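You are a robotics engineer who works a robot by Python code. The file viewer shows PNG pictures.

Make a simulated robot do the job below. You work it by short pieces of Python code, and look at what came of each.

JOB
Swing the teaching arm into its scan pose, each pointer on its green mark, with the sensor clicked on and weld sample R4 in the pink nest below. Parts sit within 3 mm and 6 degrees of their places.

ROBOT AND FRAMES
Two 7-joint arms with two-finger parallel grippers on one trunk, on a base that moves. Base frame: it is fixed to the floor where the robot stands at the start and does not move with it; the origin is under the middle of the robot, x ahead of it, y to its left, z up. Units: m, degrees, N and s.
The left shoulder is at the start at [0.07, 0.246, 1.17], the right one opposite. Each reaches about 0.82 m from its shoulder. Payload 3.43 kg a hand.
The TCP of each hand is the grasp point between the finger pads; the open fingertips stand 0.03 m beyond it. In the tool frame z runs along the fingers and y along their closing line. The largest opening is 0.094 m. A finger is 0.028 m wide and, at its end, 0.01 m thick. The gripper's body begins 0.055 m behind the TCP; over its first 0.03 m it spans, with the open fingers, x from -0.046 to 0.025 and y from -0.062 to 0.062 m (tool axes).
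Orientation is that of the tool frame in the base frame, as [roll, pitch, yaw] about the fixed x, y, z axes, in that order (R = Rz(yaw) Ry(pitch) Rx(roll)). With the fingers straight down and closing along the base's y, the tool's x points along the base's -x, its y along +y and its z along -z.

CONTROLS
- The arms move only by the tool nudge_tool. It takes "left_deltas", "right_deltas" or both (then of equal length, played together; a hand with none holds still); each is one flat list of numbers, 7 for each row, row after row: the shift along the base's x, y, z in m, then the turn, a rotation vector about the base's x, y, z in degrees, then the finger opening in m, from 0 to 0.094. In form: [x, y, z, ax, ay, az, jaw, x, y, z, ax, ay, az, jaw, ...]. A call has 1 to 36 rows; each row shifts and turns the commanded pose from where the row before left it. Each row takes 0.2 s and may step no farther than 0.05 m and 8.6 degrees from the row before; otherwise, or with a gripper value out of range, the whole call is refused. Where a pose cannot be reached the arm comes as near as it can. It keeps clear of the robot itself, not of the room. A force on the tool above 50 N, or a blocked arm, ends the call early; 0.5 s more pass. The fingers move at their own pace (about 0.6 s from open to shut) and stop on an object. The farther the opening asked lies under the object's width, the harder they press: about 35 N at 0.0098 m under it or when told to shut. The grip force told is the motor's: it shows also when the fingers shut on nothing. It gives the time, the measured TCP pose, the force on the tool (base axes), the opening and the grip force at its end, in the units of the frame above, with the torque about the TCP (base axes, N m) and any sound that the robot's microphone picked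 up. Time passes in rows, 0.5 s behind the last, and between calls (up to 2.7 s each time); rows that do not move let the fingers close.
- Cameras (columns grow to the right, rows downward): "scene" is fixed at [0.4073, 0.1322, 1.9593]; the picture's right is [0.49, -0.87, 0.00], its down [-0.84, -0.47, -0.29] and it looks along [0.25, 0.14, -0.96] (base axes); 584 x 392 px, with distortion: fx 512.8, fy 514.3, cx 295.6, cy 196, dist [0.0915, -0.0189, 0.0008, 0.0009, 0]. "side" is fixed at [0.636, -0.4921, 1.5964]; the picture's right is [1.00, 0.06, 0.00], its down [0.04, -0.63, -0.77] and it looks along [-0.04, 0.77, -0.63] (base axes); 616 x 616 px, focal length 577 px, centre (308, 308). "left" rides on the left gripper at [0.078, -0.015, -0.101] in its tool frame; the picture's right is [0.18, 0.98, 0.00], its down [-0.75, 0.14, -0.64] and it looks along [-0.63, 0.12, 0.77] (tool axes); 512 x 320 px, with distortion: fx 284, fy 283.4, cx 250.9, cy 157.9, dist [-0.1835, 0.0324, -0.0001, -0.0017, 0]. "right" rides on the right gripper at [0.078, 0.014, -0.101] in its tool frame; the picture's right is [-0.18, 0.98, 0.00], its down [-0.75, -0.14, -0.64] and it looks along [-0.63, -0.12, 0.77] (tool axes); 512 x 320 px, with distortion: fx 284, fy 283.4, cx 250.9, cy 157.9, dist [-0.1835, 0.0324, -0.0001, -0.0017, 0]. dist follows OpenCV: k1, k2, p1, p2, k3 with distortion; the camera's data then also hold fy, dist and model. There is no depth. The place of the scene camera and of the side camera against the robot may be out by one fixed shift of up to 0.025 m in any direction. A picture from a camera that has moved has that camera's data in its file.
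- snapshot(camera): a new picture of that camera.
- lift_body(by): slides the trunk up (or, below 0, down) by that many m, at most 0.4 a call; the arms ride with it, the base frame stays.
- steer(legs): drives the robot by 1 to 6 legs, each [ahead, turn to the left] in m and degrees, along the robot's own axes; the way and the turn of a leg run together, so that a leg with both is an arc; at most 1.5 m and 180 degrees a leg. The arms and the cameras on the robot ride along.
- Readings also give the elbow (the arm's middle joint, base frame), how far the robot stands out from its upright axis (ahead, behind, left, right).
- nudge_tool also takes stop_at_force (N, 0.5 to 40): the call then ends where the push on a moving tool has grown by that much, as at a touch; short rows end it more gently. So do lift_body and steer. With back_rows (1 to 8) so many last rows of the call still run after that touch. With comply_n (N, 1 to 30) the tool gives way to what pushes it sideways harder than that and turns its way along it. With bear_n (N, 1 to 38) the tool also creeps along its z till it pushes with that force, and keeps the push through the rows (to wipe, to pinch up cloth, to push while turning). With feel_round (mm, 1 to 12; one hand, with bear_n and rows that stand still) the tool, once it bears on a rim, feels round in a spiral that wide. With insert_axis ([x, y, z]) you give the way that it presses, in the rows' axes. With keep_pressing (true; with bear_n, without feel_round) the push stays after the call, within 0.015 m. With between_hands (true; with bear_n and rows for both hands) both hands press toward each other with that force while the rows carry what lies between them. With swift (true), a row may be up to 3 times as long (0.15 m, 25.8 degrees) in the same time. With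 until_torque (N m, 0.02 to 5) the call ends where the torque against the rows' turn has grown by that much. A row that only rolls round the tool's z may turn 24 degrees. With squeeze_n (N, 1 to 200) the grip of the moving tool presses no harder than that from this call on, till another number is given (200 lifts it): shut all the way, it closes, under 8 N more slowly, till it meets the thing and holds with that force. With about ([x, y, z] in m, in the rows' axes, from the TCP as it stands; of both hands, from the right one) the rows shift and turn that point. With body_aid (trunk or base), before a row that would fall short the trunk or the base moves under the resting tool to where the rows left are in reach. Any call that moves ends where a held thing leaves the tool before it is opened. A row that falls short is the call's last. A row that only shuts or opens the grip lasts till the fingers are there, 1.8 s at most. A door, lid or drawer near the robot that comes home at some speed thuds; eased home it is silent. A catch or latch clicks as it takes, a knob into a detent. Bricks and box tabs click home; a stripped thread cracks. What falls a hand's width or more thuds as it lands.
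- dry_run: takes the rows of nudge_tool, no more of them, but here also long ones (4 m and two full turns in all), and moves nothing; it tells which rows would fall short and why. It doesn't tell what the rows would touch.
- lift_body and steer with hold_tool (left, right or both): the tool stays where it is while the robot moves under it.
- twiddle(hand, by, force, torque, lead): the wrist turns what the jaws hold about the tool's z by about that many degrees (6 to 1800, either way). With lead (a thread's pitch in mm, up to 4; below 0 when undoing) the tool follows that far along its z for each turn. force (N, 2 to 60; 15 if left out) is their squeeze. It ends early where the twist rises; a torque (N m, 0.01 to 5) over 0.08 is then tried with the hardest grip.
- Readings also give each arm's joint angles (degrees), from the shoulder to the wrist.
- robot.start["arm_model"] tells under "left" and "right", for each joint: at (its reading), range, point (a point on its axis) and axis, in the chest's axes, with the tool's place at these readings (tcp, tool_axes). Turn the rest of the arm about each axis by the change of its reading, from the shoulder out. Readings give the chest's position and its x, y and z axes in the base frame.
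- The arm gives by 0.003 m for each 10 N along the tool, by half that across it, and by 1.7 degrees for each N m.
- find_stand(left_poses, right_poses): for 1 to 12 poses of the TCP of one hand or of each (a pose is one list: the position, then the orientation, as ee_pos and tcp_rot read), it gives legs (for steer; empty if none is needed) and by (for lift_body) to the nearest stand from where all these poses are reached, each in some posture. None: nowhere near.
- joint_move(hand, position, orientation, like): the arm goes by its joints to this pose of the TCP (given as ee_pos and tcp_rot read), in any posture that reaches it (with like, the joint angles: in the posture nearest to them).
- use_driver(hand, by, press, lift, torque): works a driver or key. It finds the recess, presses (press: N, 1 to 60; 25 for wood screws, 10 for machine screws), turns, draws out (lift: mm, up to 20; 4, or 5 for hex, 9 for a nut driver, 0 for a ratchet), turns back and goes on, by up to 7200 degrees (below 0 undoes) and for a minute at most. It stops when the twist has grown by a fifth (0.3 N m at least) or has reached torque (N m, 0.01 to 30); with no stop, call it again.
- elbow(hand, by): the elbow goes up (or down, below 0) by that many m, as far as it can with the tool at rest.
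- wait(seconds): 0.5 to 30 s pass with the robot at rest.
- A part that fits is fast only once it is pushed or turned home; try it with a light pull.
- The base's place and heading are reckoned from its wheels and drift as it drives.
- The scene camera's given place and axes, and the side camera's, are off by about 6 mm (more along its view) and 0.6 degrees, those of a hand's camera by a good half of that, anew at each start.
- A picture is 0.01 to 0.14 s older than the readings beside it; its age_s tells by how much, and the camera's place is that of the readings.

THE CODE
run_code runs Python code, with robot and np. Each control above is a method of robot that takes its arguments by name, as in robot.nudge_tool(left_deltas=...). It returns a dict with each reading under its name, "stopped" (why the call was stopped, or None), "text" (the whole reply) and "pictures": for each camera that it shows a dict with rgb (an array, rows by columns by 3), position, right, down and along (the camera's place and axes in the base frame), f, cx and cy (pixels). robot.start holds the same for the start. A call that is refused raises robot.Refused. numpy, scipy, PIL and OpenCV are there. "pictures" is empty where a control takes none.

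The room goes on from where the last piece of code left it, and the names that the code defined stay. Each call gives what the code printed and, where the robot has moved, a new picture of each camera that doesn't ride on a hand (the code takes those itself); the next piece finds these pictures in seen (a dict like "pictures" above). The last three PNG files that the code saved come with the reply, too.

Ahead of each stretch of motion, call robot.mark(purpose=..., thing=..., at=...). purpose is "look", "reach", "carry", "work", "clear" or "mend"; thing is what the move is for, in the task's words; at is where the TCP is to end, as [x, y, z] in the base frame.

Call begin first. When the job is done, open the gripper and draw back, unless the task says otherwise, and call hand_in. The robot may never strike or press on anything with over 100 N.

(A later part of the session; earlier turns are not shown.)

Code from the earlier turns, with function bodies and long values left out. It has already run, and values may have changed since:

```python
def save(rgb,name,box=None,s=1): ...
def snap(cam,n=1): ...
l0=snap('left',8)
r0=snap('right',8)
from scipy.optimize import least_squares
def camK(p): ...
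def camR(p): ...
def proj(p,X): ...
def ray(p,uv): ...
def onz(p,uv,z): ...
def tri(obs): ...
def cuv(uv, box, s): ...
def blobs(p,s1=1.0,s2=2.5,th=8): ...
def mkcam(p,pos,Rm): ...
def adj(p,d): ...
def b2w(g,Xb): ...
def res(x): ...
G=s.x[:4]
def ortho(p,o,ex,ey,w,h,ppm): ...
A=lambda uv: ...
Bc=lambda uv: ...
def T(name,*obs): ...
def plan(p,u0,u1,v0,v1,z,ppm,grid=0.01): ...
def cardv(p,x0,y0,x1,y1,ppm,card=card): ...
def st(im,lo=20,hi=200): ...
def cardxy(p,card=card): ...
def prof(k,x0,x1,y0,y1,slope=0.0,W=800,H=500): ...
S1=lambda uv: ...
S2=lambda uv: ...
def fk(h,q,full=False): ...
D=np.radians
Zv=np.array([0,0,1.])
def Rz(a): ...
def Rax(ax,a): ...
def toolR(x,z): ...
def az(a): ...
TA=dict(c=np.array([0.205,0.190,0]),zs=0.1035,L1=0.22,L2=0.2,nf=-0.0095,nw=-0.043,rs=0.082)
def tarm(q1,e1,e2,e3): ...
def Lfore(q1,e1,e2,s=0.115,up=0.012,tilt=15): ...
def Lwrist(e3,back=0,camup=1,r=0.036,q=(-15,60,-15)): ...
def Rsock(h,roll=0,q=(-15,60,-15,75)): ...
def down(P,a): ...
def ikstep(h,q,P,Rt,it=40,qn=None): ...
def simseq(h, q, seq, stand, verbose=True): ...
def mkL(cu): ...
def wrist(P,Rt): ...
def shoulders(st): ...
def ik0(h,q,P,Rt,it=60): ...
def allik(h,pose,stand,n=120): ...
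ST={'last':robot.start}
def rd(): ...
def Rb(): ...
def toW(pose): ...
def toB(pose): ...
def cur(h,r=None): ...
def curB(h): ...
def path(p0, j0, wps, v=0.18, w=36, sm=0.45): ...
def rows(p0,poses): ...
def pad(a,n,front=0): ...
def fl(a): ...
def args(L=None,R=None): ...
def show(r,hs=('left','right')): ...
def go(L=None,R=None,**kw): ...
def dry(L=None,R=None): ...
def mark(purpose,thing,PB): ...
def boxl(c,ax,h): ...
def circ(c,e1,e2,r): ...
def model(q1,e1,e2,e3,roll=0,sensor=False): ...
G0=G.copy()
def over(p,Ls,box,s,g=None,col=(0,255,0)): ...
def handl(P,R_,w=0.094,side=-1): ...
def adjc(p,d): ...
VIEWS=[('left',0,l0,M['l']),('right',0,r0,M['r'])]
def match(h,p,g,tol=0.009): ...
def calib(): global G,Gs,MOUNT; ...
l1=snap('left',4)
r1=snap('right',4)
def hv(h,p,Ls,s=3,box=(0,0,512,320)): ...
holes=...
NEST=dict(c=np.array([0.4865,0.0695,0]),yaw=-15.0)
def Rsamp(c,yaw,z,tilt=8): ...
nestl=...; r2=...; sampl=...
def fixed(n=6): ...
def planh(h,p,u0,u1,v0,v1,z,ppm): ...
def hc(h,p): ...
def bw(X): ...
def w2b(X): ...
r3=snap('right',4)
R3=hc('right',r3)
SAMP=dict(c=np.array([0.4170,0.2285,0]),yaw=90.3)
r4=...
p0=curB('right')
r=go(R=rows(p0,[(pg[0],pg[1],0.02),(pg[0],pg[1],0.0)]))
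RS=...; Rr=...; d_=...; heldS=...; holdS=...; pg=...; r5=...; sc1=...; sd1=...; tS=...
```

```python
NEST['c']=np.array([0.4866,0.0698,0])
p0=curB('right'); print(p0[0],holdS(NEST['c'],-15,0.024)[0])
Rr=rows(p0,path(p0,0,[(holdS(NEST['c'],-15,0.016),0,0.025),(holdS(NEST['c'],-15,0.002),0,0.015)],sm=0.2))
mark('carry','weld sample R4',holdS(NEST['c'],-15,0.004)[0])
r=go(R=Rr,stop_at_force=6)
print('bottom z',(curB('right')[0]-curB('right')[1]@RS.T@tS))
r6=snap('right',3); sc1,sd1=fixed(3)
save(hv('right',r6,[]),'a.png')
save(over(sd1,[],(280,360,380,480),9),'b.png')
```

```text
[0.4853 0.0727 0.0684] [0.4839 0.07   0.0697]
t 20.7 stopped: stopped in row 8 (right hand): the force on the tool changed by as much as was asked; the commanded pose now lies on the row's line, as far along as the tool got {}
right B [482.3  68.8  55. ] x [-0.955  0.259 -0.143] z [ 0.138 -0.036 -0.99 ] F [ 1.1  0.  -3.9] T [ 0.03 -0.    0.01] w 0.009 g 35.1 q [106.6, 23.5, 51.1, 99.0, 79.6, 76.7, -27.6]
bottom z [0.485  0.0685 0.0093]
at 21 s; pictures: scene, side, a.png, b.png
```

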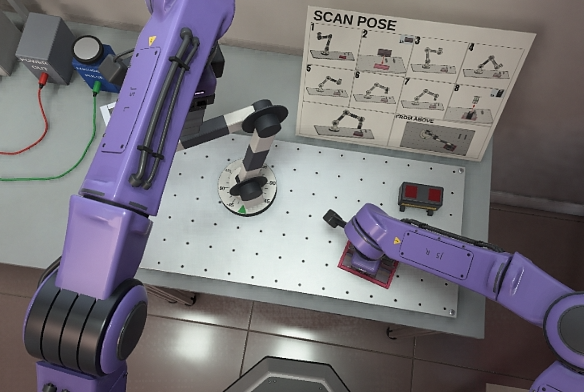

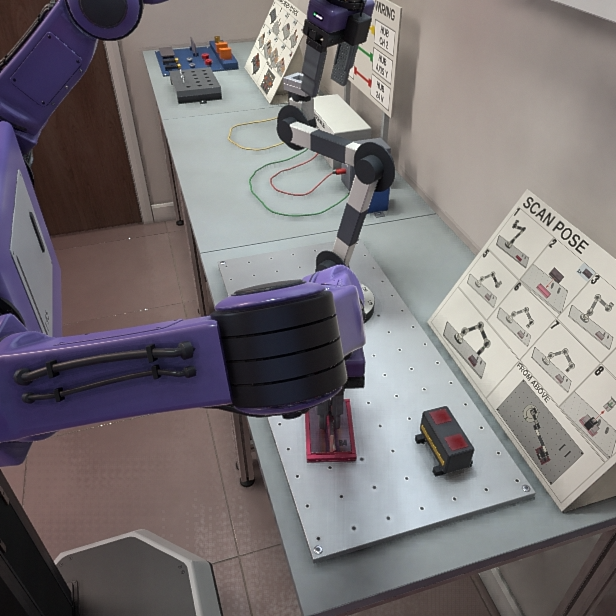

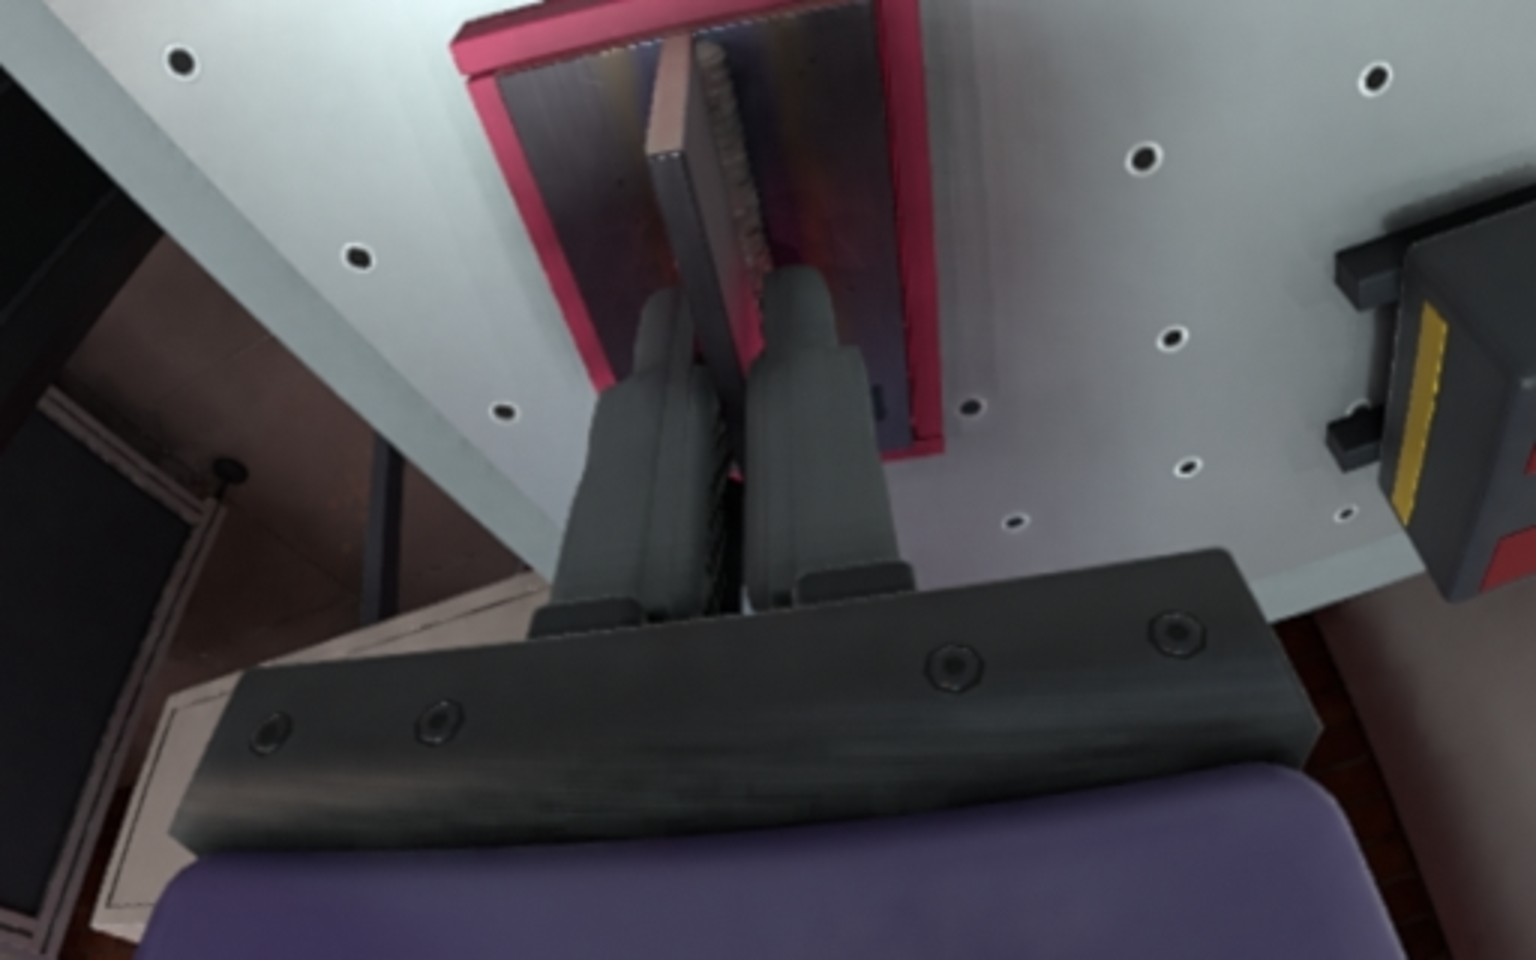

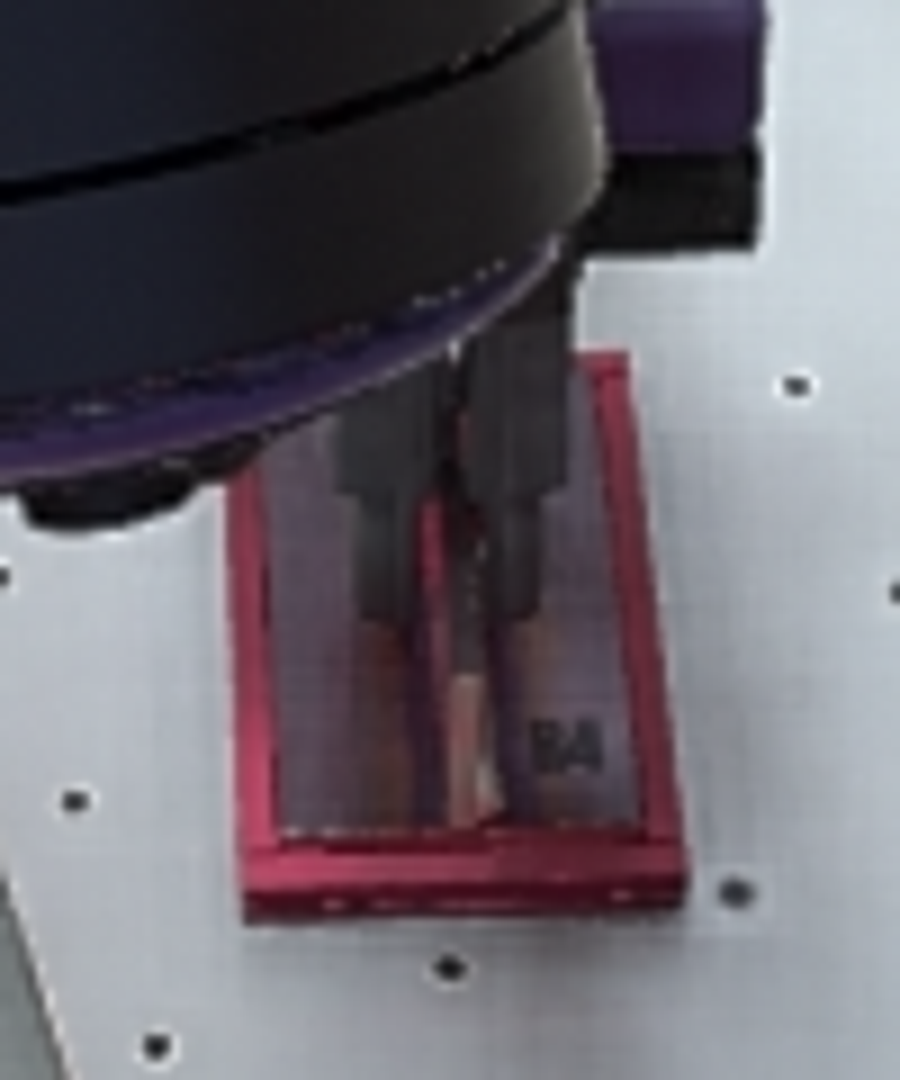

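```python
save(hv('right',r6,heldS()+nestl(),8,(140,0,330,70)),'a.png')
save(over(sd1,heldS()+nestl(),(300,420,365,470),20),'b.png')
R6=hc('right',r6)
a6=lambda uv:(R6,cuv(uv,(0,0),3)); s6=lambda uv:(sd1,cuv(uv,(280,360),9))
T('nest far corner (+a,+n) top',a6((944,451)),s6((687,873)))
T('flange corner (+a,+n) top',a6((912,447)),s6((641,826)))
save(r6['rgb'],'c.png',(140,0,330,70),8)
```

```text
nest far corner (+a,+n) top [0.5504 0.0919 0.0097] [array([-1.7,  0.1]), array([ 0.8, -0.1])]
flange corner (+a,+n) top [0.5419 0.0864 0.0133] [array([-1.1,  0.1]), array([ 0.5, -0. ])]
at 21 s; pictures: a.png, b.png, c.png
```

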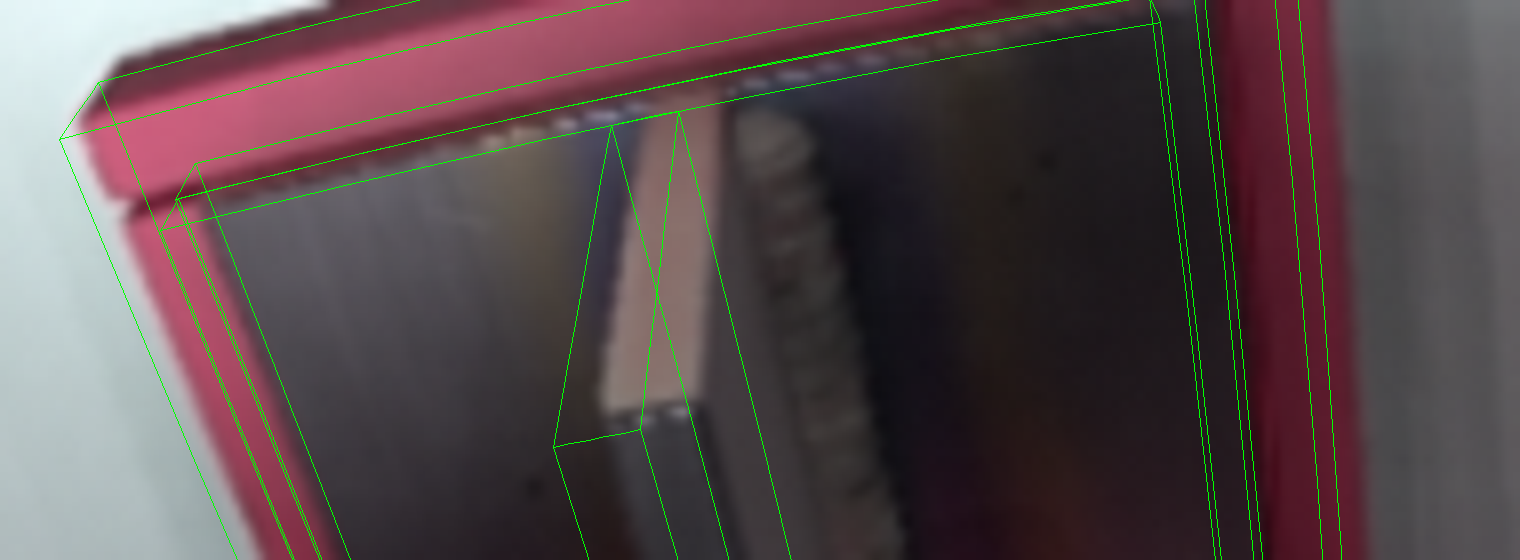

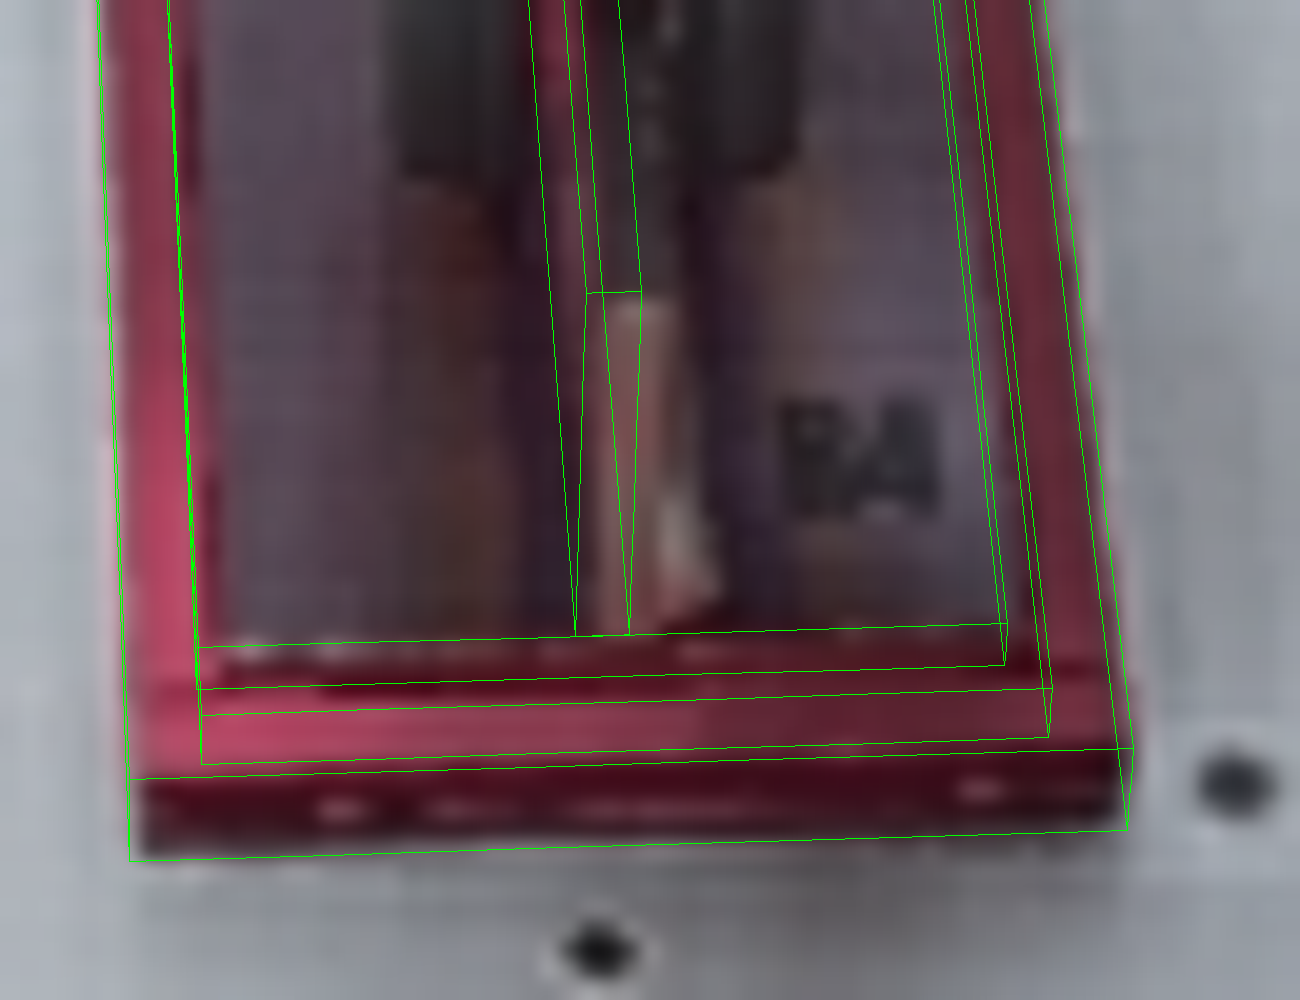

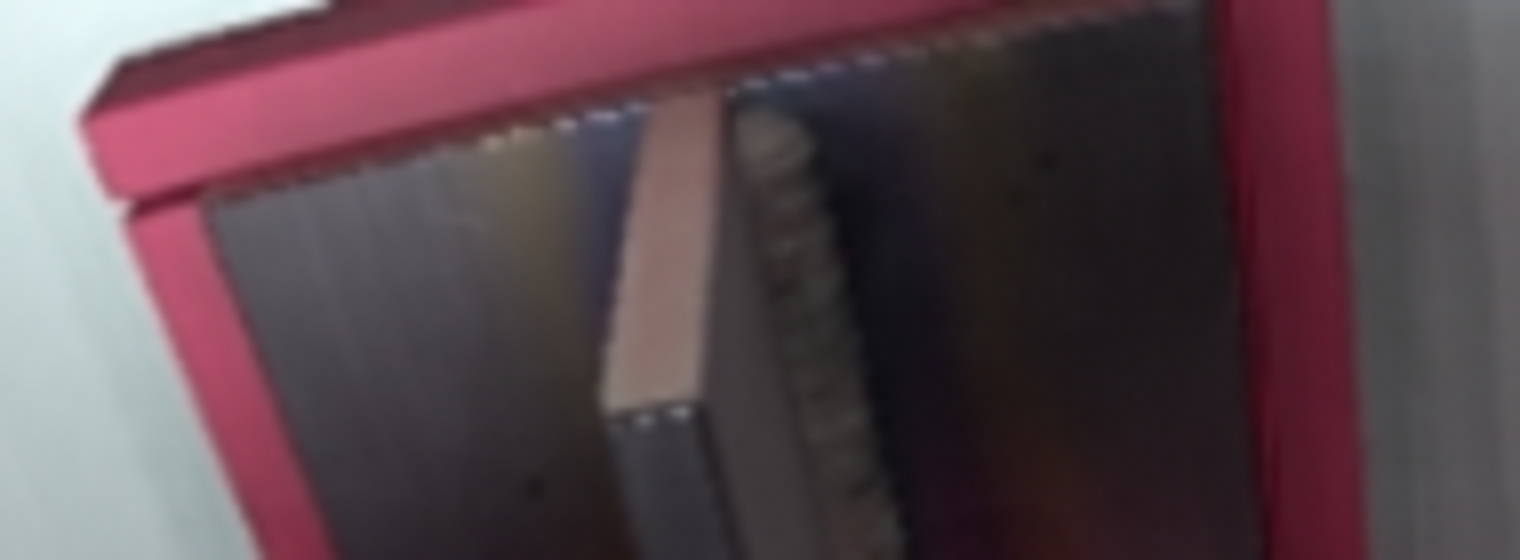

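```python
CAMT={}
for h,p in(('left',l0),('right',r0)):
    P,R_=cur(h,robot.start); CAMT[h]=(R_.T@(p['position']-P),R_.T@camR(p))
def toolfrom(h,p):
    R_=camR(p)@CAMT[h][1].T; return toB((p['position']-R_@CAMT[h][0],R_))
print(toolfrom('right',r6),curB('right'))
X,uv=match('right',r6,G); print(len(X))
def pnp(h,p):
    X,uv=match(h,p,G); q=hc(h,p)
    s=least_squares(lambda d:np.r_[((proj(adjc(q,d),bw(X))-uv)/0.25).ravel(),d[:3]/0.002,d[3:]/D(0.3)],np.zeros(6),loss='soft_l1',x_scale=0.01)
    print('pnp',len(X),np.round(s.x[:3]*1000,2),np.round(np.degrees(s.x[3:]),2)); return adjc(q,s.x)
R6=pnp('right',r6)
def nestxy(p,uv,z): return np.round((w2b(onz(p,uv,G0[2]+z))-NEST['c'])@Rz(-15)*1000,1)
c8=lambda uv:cuv(uv,(140,0),8)
print('nest outer top',nestxy(R6,[c8((78,122)),c8((1330,0)),c8((1365,560)),c8((265,560)),cuv((944,451),(0,0),3),c8((127,222))],0.010))
print('nest outer bottom',nestxy(R6,[c8((122,58)),c8((330,3))],0.0))
print('flange top',nestxy(R6,[c8((212,208)),c8((1210,3)),c8((1265,560)),c8((340,560)),cuv((912,447),(0,0),3)],0.0135))
print('web top',nestxy(R6,[c8((603,413)),c8((700,400))],0.0535))
save(over(R6,nestl()+sampl(NEST['c'],-15,0.009),(140,0,330,160),8),'a.png')
```

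```text
(array([0.4839, 0.0738, 0.056 ]), array([[-0.9548,  0.263 ,  0.1384],
       [ 0.2601,  0.9648, -0.0391],
       [-0.1438, -0.0013, -0.9896]])) (array([0.4823, 0.0688, 0.055 ]), array([[-0.9554,  0.2611,  0.1381],
       [ 0.2586,  0.9653, -0.0356],
       [-0.1426,  0.0017, -0.9898]]))
9
pnp 9 [-0.74  1.02  2.3 ] [ 0.1  -0.16  0.01]
nest outer top [[-56.1 -36.6  10. ]
 [-47.8  37.2  10. ]
 [ -9.1  36.9  10. ]
 [-24.5 -36.3  10. ]
 [ 56.5  37.2  10. ]
 [-49.3 -36.1  10. ]]
nest outer bottom [[-56.5 -36.1   0. ]
 [-56.5 -22.1   0. ]]
flange top [[-50.  -29.4  13.5]
 [-49.9  29.9  13.5]
 [-12.5  29.7  13.5]
 [-25.1 -30.1  13.5]
 [ 49.7  29.3  13.5]]
web top [[-50.5  -2.3  53.5]
 [-50.2   2.   53.5]]
at 21 s; pictures: a.png
```

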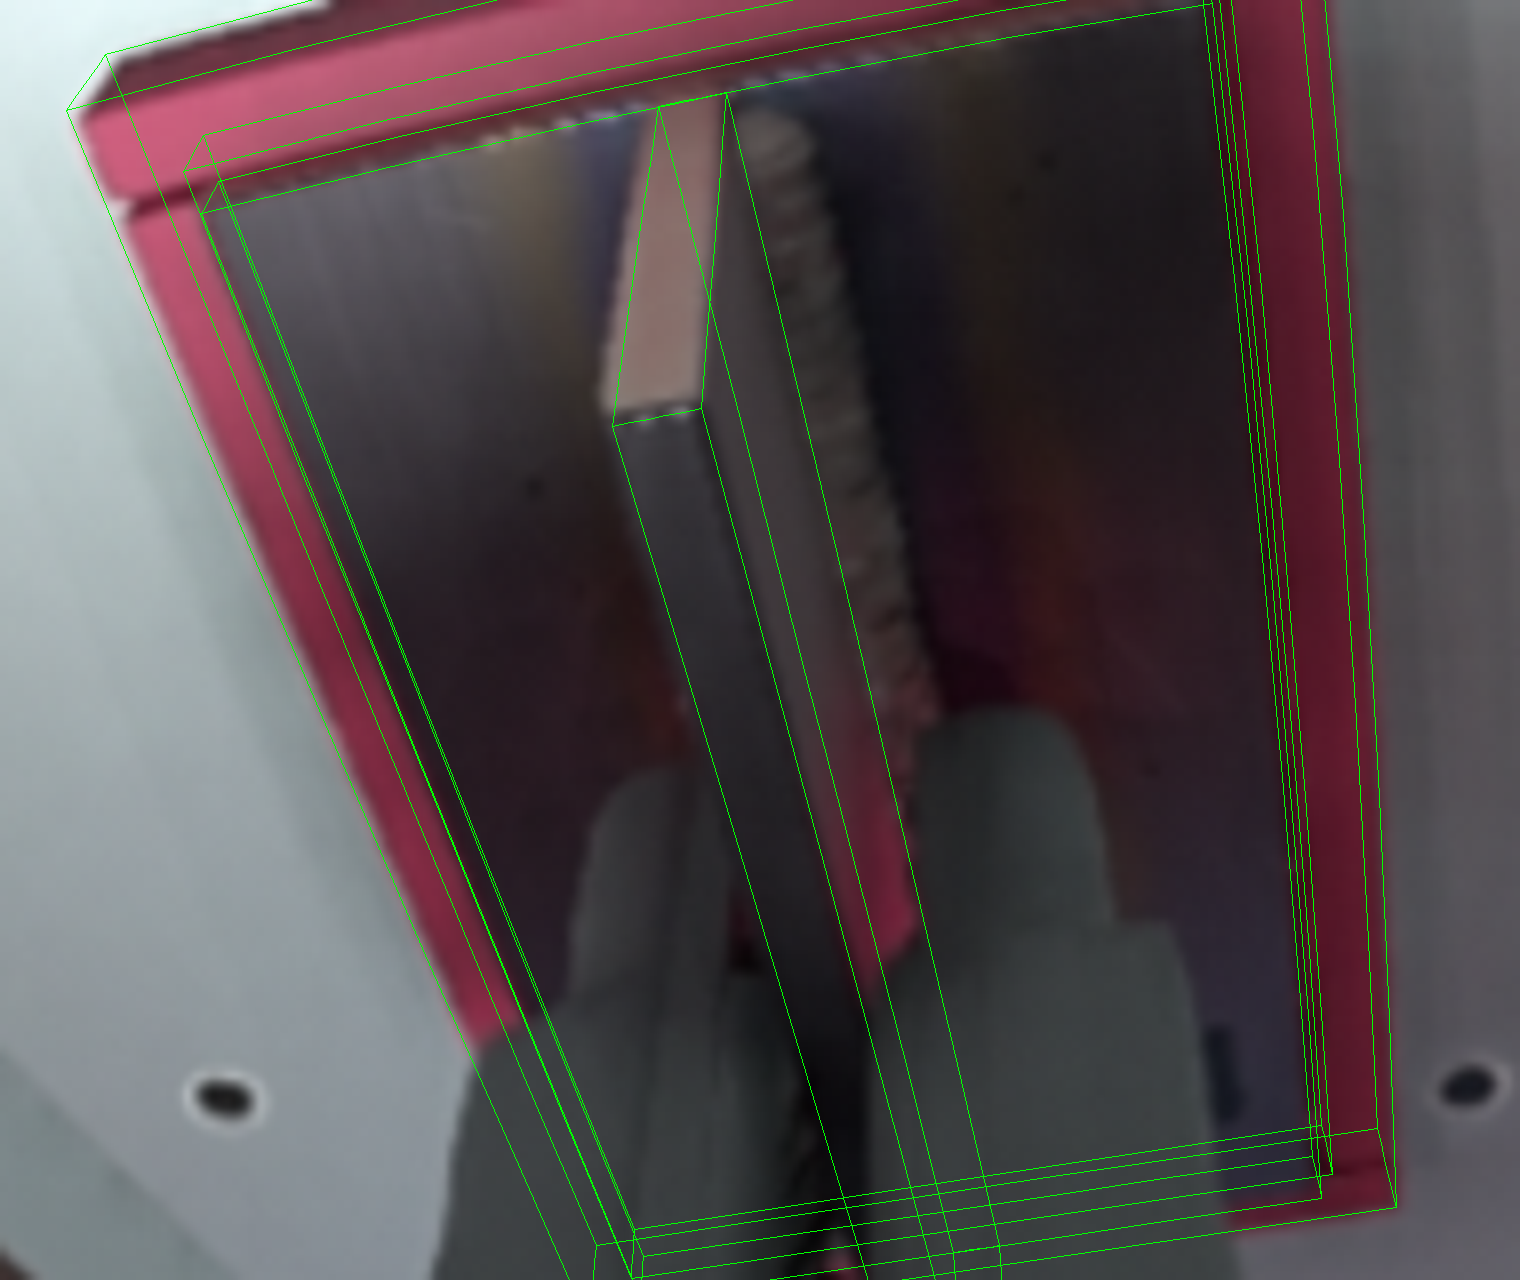

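```python
for h,p in(('left',l0),('right',r0),('left',l1),('right',r1),('right',r2),('right',r3),('right',r4),('right',r5),('right',r6)):
    R_=camR(p)@CAMT[h][1].T; print(h,p['position']-R_@np.array([0.078,-0.015 if h=='left' else 0.014,-0.101]))
print(rd()['right_ee_pos'])
r=go(R=np.array([[0,0,-0.0016,0,0,0,0]]*4),stop_at_force=8)
print(r['text'])
r6=snap('right',3); R6=pnp('right',r6)
save(over(R6,nestl()+sampl(NEST['c'],-15,0.005),(140,0,330,160),8),'a.png')
```

```text
left [0.488  0.319  1.1302]
right [ 0.3518 -0.0804  1.202 ]
left [0.6091 0.4375 1.3122]
right [0.5004 0.0844 1.2625]
right [0.6632 0.2549 0.9745]
right [0.6633 0.2548 0.9747]
right [0.7538 0.211  0.9175]
right [0.6323 0.0924 0.9397]
right [0.63   0.0947 0.9274]
[0.6266, 0.0955, 0.9264]
t 22.0 stopped: None {}
right B [482.   68.6  50.3] x [-0.956  0.259 -0.141] z [ 0.136 -0.035 -0.99 ] F [ 2.2 -1.2  1.9] T [ 0.04  0.14 -0.01] w 0.009 g 35.2 q [106.0, 23.4, 51.0, 98.5, 79.4, 76.2, -27.4]
clock: 22.0
left_ee_pos: [0.6083, 0.4401, 1.3122]
left_tcp_rot: [179.9, -15.0, 140.3]
left_contact_force: [-0.7, 1.1, 0.0]
left_ft_torque: [-0.01, 0.02, 0.0]
left_width: 0.0599
left_grasp_force: 0.3
left_joint angles: [139.6, -5.0, 7.9, 43.5, 34.7, -132.2, -6.4]
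left_elbow: [0.3218, 0.3351, 1.4318]
right_ee_pos: [0.6263, 0.0957, 0.9217]
right_tcp_rot: [179.9, 8.1, 95.1]
right_contact_force: [-0.4, -2.5, 1.9]
right_ft_torque: [0.15, 0.01, -0.01]
right_width: 0.009
right_grasp_force: 35.2
right_joint angles: [106.0, 23.4, 51.0, 98.5, 79.4, 76.2, -27.4]
right_elbow: [0.588, -0.1593, 1.2864]
right joints allow a turn about the tool's z of: [270.0, -140.0]
trunk travel left (down, up): [-0.812, 0.028]
robot x, y, heading: [0.1496, 0.0295, 22.0]
stands out: [0.666, 0.272, 0.309, 0.416]
chest position: [0.1467, 0.0284, 1.2315]
chest axes: [[0.927, 0.3751, 0.0002], [-0.3751, 0.927, 0.0], [-0.0002, -0.0001, 1.0]]
pnp 9 [ 0.34 -0.38  0.97] [ 0.17 -0.02 -0.07]
at 22 s; pictures: scene, side, a.png
```

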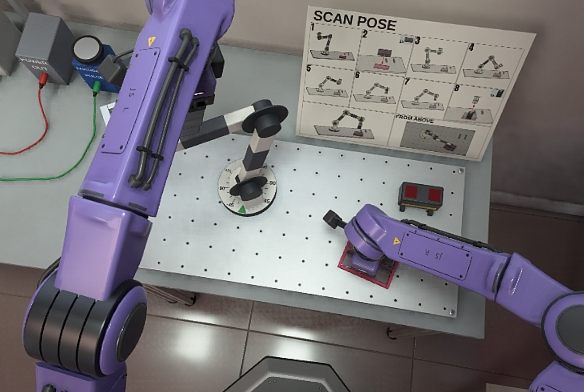

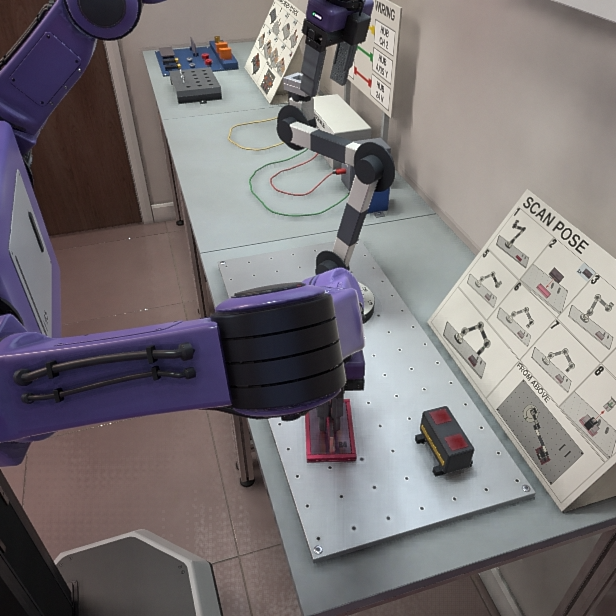

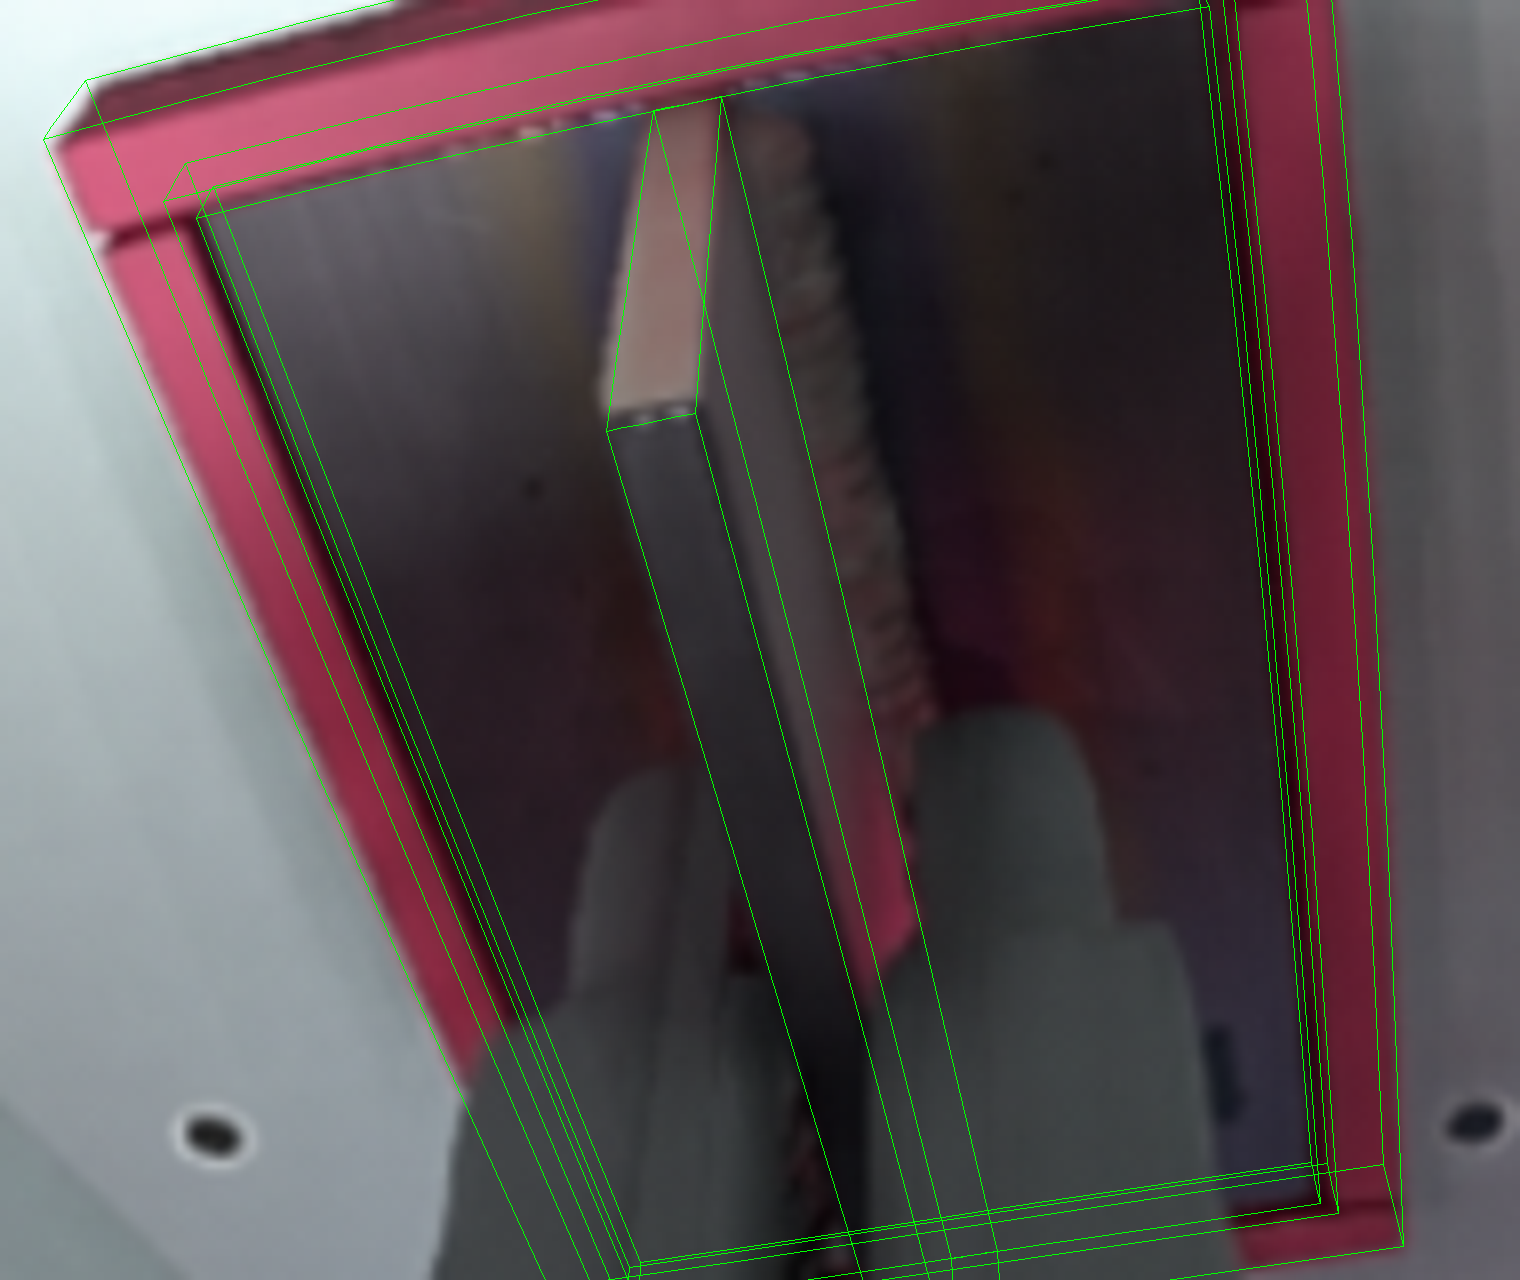

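```python
SENS=np.array([0.5752,0.2200,0])
p0=curB('right')
Rr=rows(p0,[(p0[0],p0[1],0.03),(p0[0],p0[1],0.03)]+path(p0,0.03,[((p0[0]+[-0.003,0.001,0.06],p0[1]),0.04,0.12),(down([0.555,0.19,0.125],180),0.07),(down([0.5752,0.22,0.115],180),0.07)],v=0.15))
q0=curB('left')
Lr=rows(q0,path(q0,0.06,[(Lfore(-150,105,0,up=0.06),0.05,0.1),(Lfore(-150,105,0),0.046,0.05)]))
Lr=pad(Lr,len(Rr),max(0,len(Rr)-len(Lr)))
d_=dry(Lr,Rr)
if 'every row is in reach' in d_['text']:
    mark('clear','weld sample R4',[0.5752,0.22,0.115]); go(Lr,Rr)
    l2=snap('left',3); r7=snap('right',3); sc1,sd1=fixed(3)
    VIEWS.append(('right',1,r7,match('right',r7,G))); VIEWS.append(('left',1,l2,match('left',l2,G))); calib()
    def sensl(c,yaw=0,z0=0.0125): 
        ax=[az(yaw),az(yaw+90),Zv]; return boxl(np.array([c[0],c[1],z0+0.022]),ax,[0.042,0.02,0.022])
    save(hv('left',l2,model(-150,105,0,90)),'a.png'); save(hv('right',r7,sensl(SENS)+holes),'b.png')
    save(over(sd1,model(-150,105,0,90)+handl(*curB('left'),0.046),(260,40,410,220),6),'c.png')
```

```text
13 rows: every row is in reach
t 26.5 stopped: None {}
left B [149.3 169.1 326.7] x [-0.834 -0.485  0.262] z [-0.226 -0.133 -0.965] F [-0.8  0.7  0.1] T [ 0.01  0.01 -0.04] w 0.0461 g 0.0 q [140.2, -5.3, 6.7, 63.9, 19.9, -103.2, -19.0]
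right B [576.6 220.4 112.6] x [-1.     0.003  0.005] z [-0.005 -0.005 -1.   ] F [ 0.   0.3 -1.3] T [-0.    0.02  0.  ] w 0.0701 g 0.2 q [104.3, 27.4, 54.1, 67.0, 91.3, 82.3, -80.8]
G0 [ 0.3943  0.5237  0.8721 -1.2167] G [ 0.3954  0.5244  0.8721 -1.2175] -69.75651393927363
left [-0.7075  0.364   0.092 ] [ 0.0417 -0.3934  0.0341]
right [ 1.4101  0.7303 -3.7301] [-0.0772 -0.0219  0.0972]
left 0 45 [ 0.13 -0.19 -0.06] [0.02 0.01 0.01]
right 0 24 [-0.05  0.11  0.21] [-0.06 -0.09  0.01]
left 1 26 [ 0.38  0.11 -0.48] [-0.04 -0.    0.07]
right 1 55 [ 0.12 -0.07  0.31] [ 0.01  0.   -0.02]
right 1 16 [ 0.03  0.2  -0.83] [-0.   -0.02 -0.01]
right 1 9 [-0.02 -0.31  0.32] [0.02 0.02 0.05]
right 1 8 [ 0.05 -0.14 -0.64] [ 0.02  0.05 -0.06]
right 1 8 [-0.05  0.26  0.21] [0.   0.02 0.04]
left 1 26 [-0.62  0.1   0.58] [ 0.02 -0.05 -0.08]
at 27 s; pictures: scene, side, a.png, b.png, c.png
```

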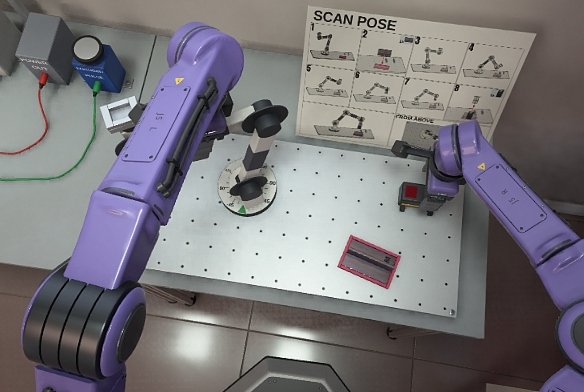

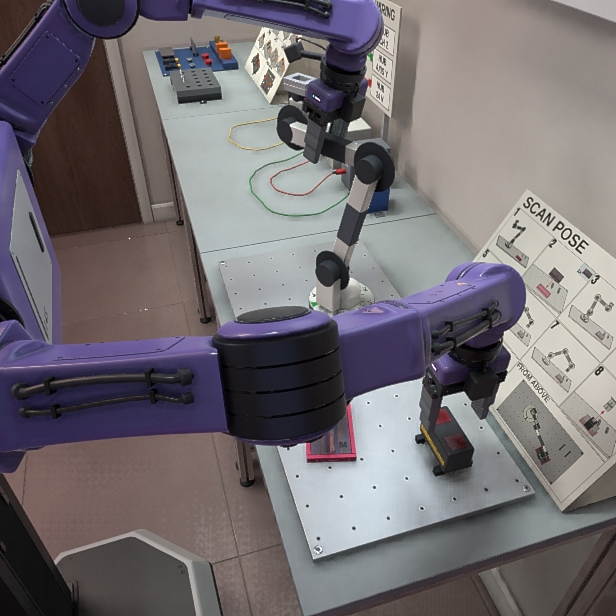

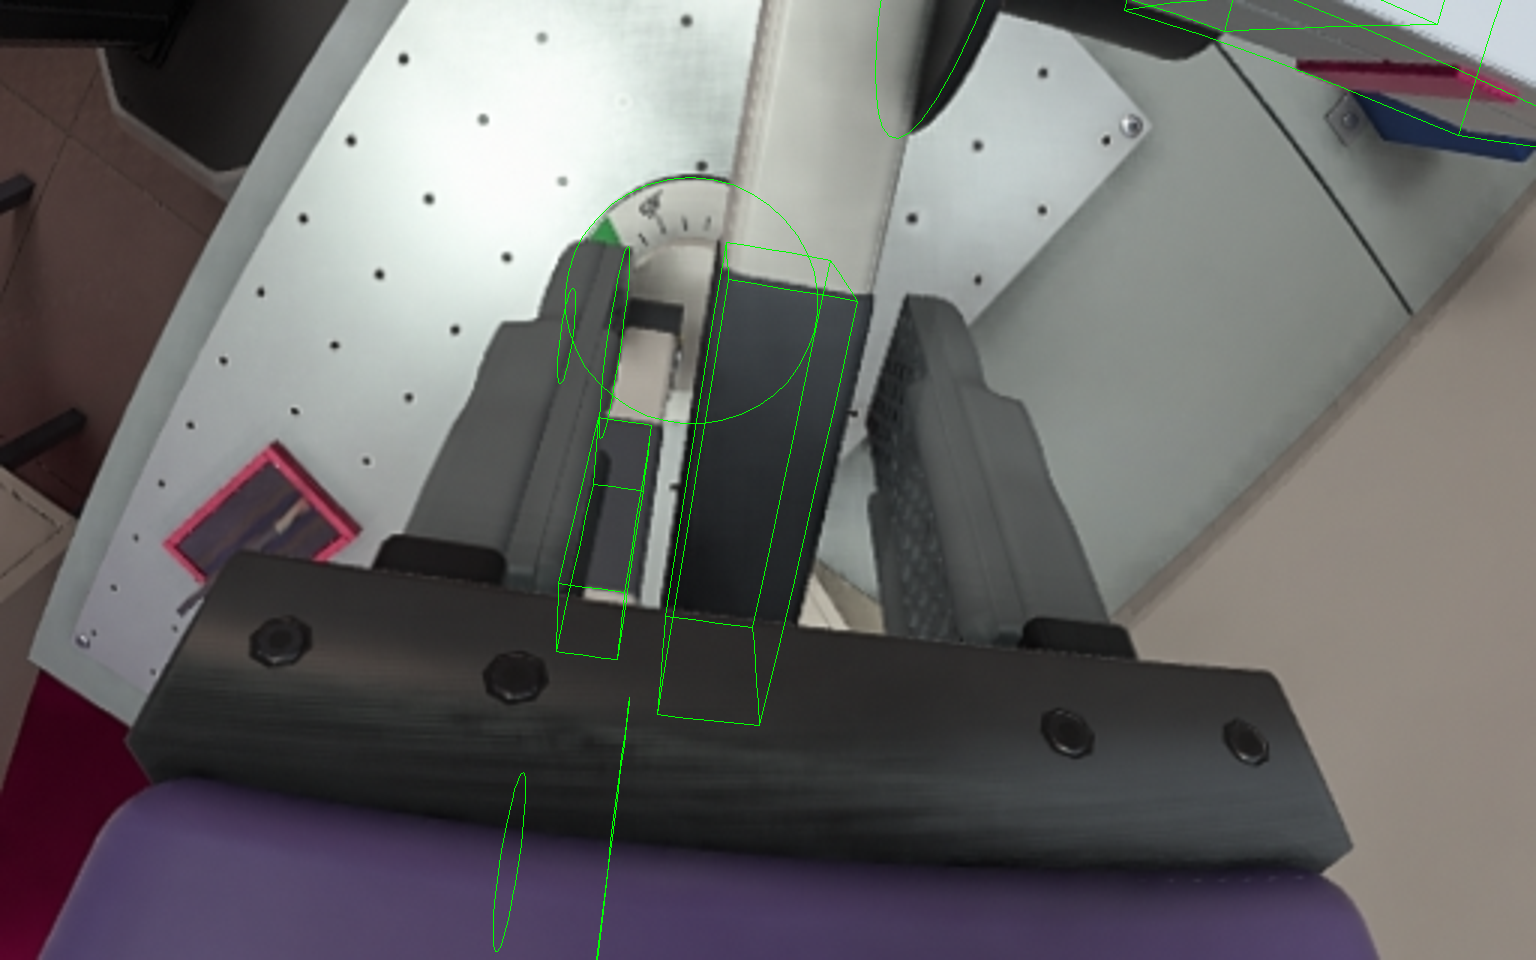

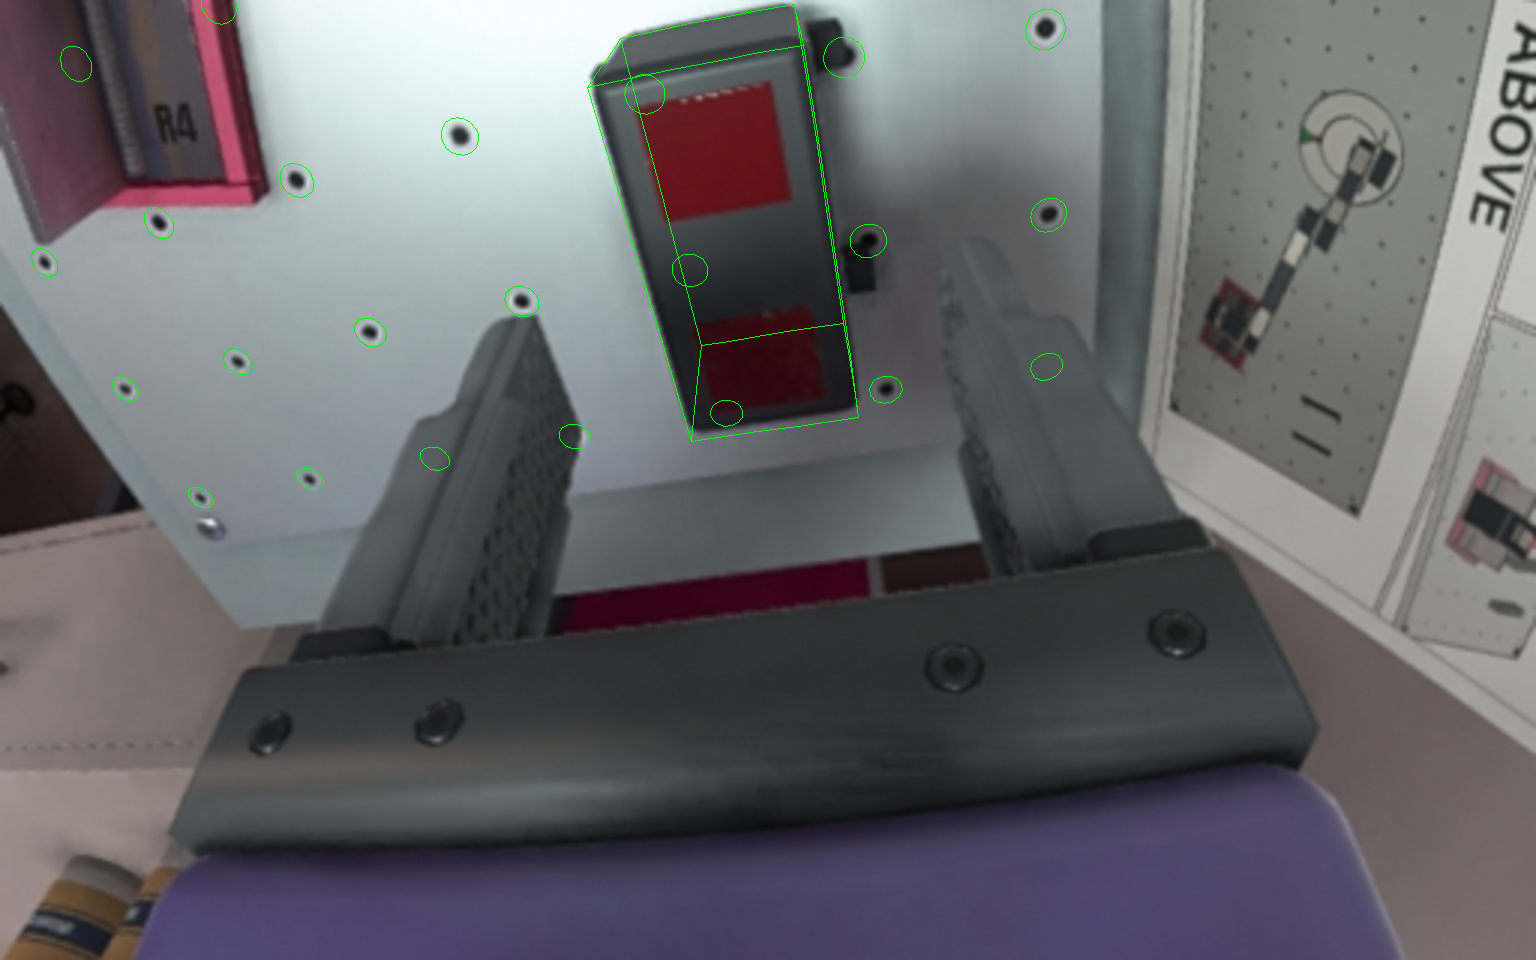

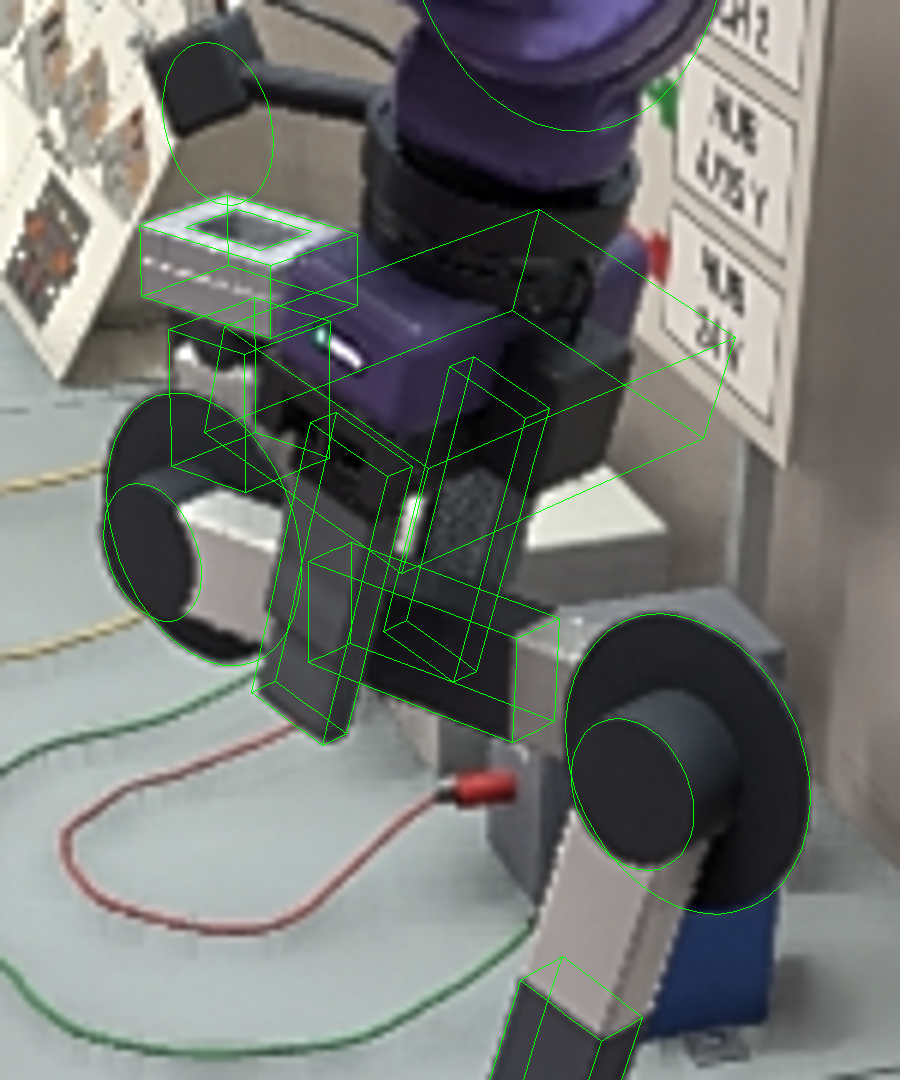

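```python
r7=snap('right',12); R7=pnp('right',r7)
save(st(cardv(R7,1060,900,1460,1160,16000),10,170),'a.png')
save(np.hstack([st(cardv(R7,1280,1020,1460,1150,20000),10,110),st(cardv(R7,1340,660,1520,790,20000),10,170)]),'b.png')
save(plan(sc1,0.13,0.28,0.12,0.27,0.021,7000),'c.png')
```

```text
pnp 8 [-0.11  0.73  0.28] [0.11 0.03 0.04]
at 27 s; pictures: a.png, b.png, c.png
```

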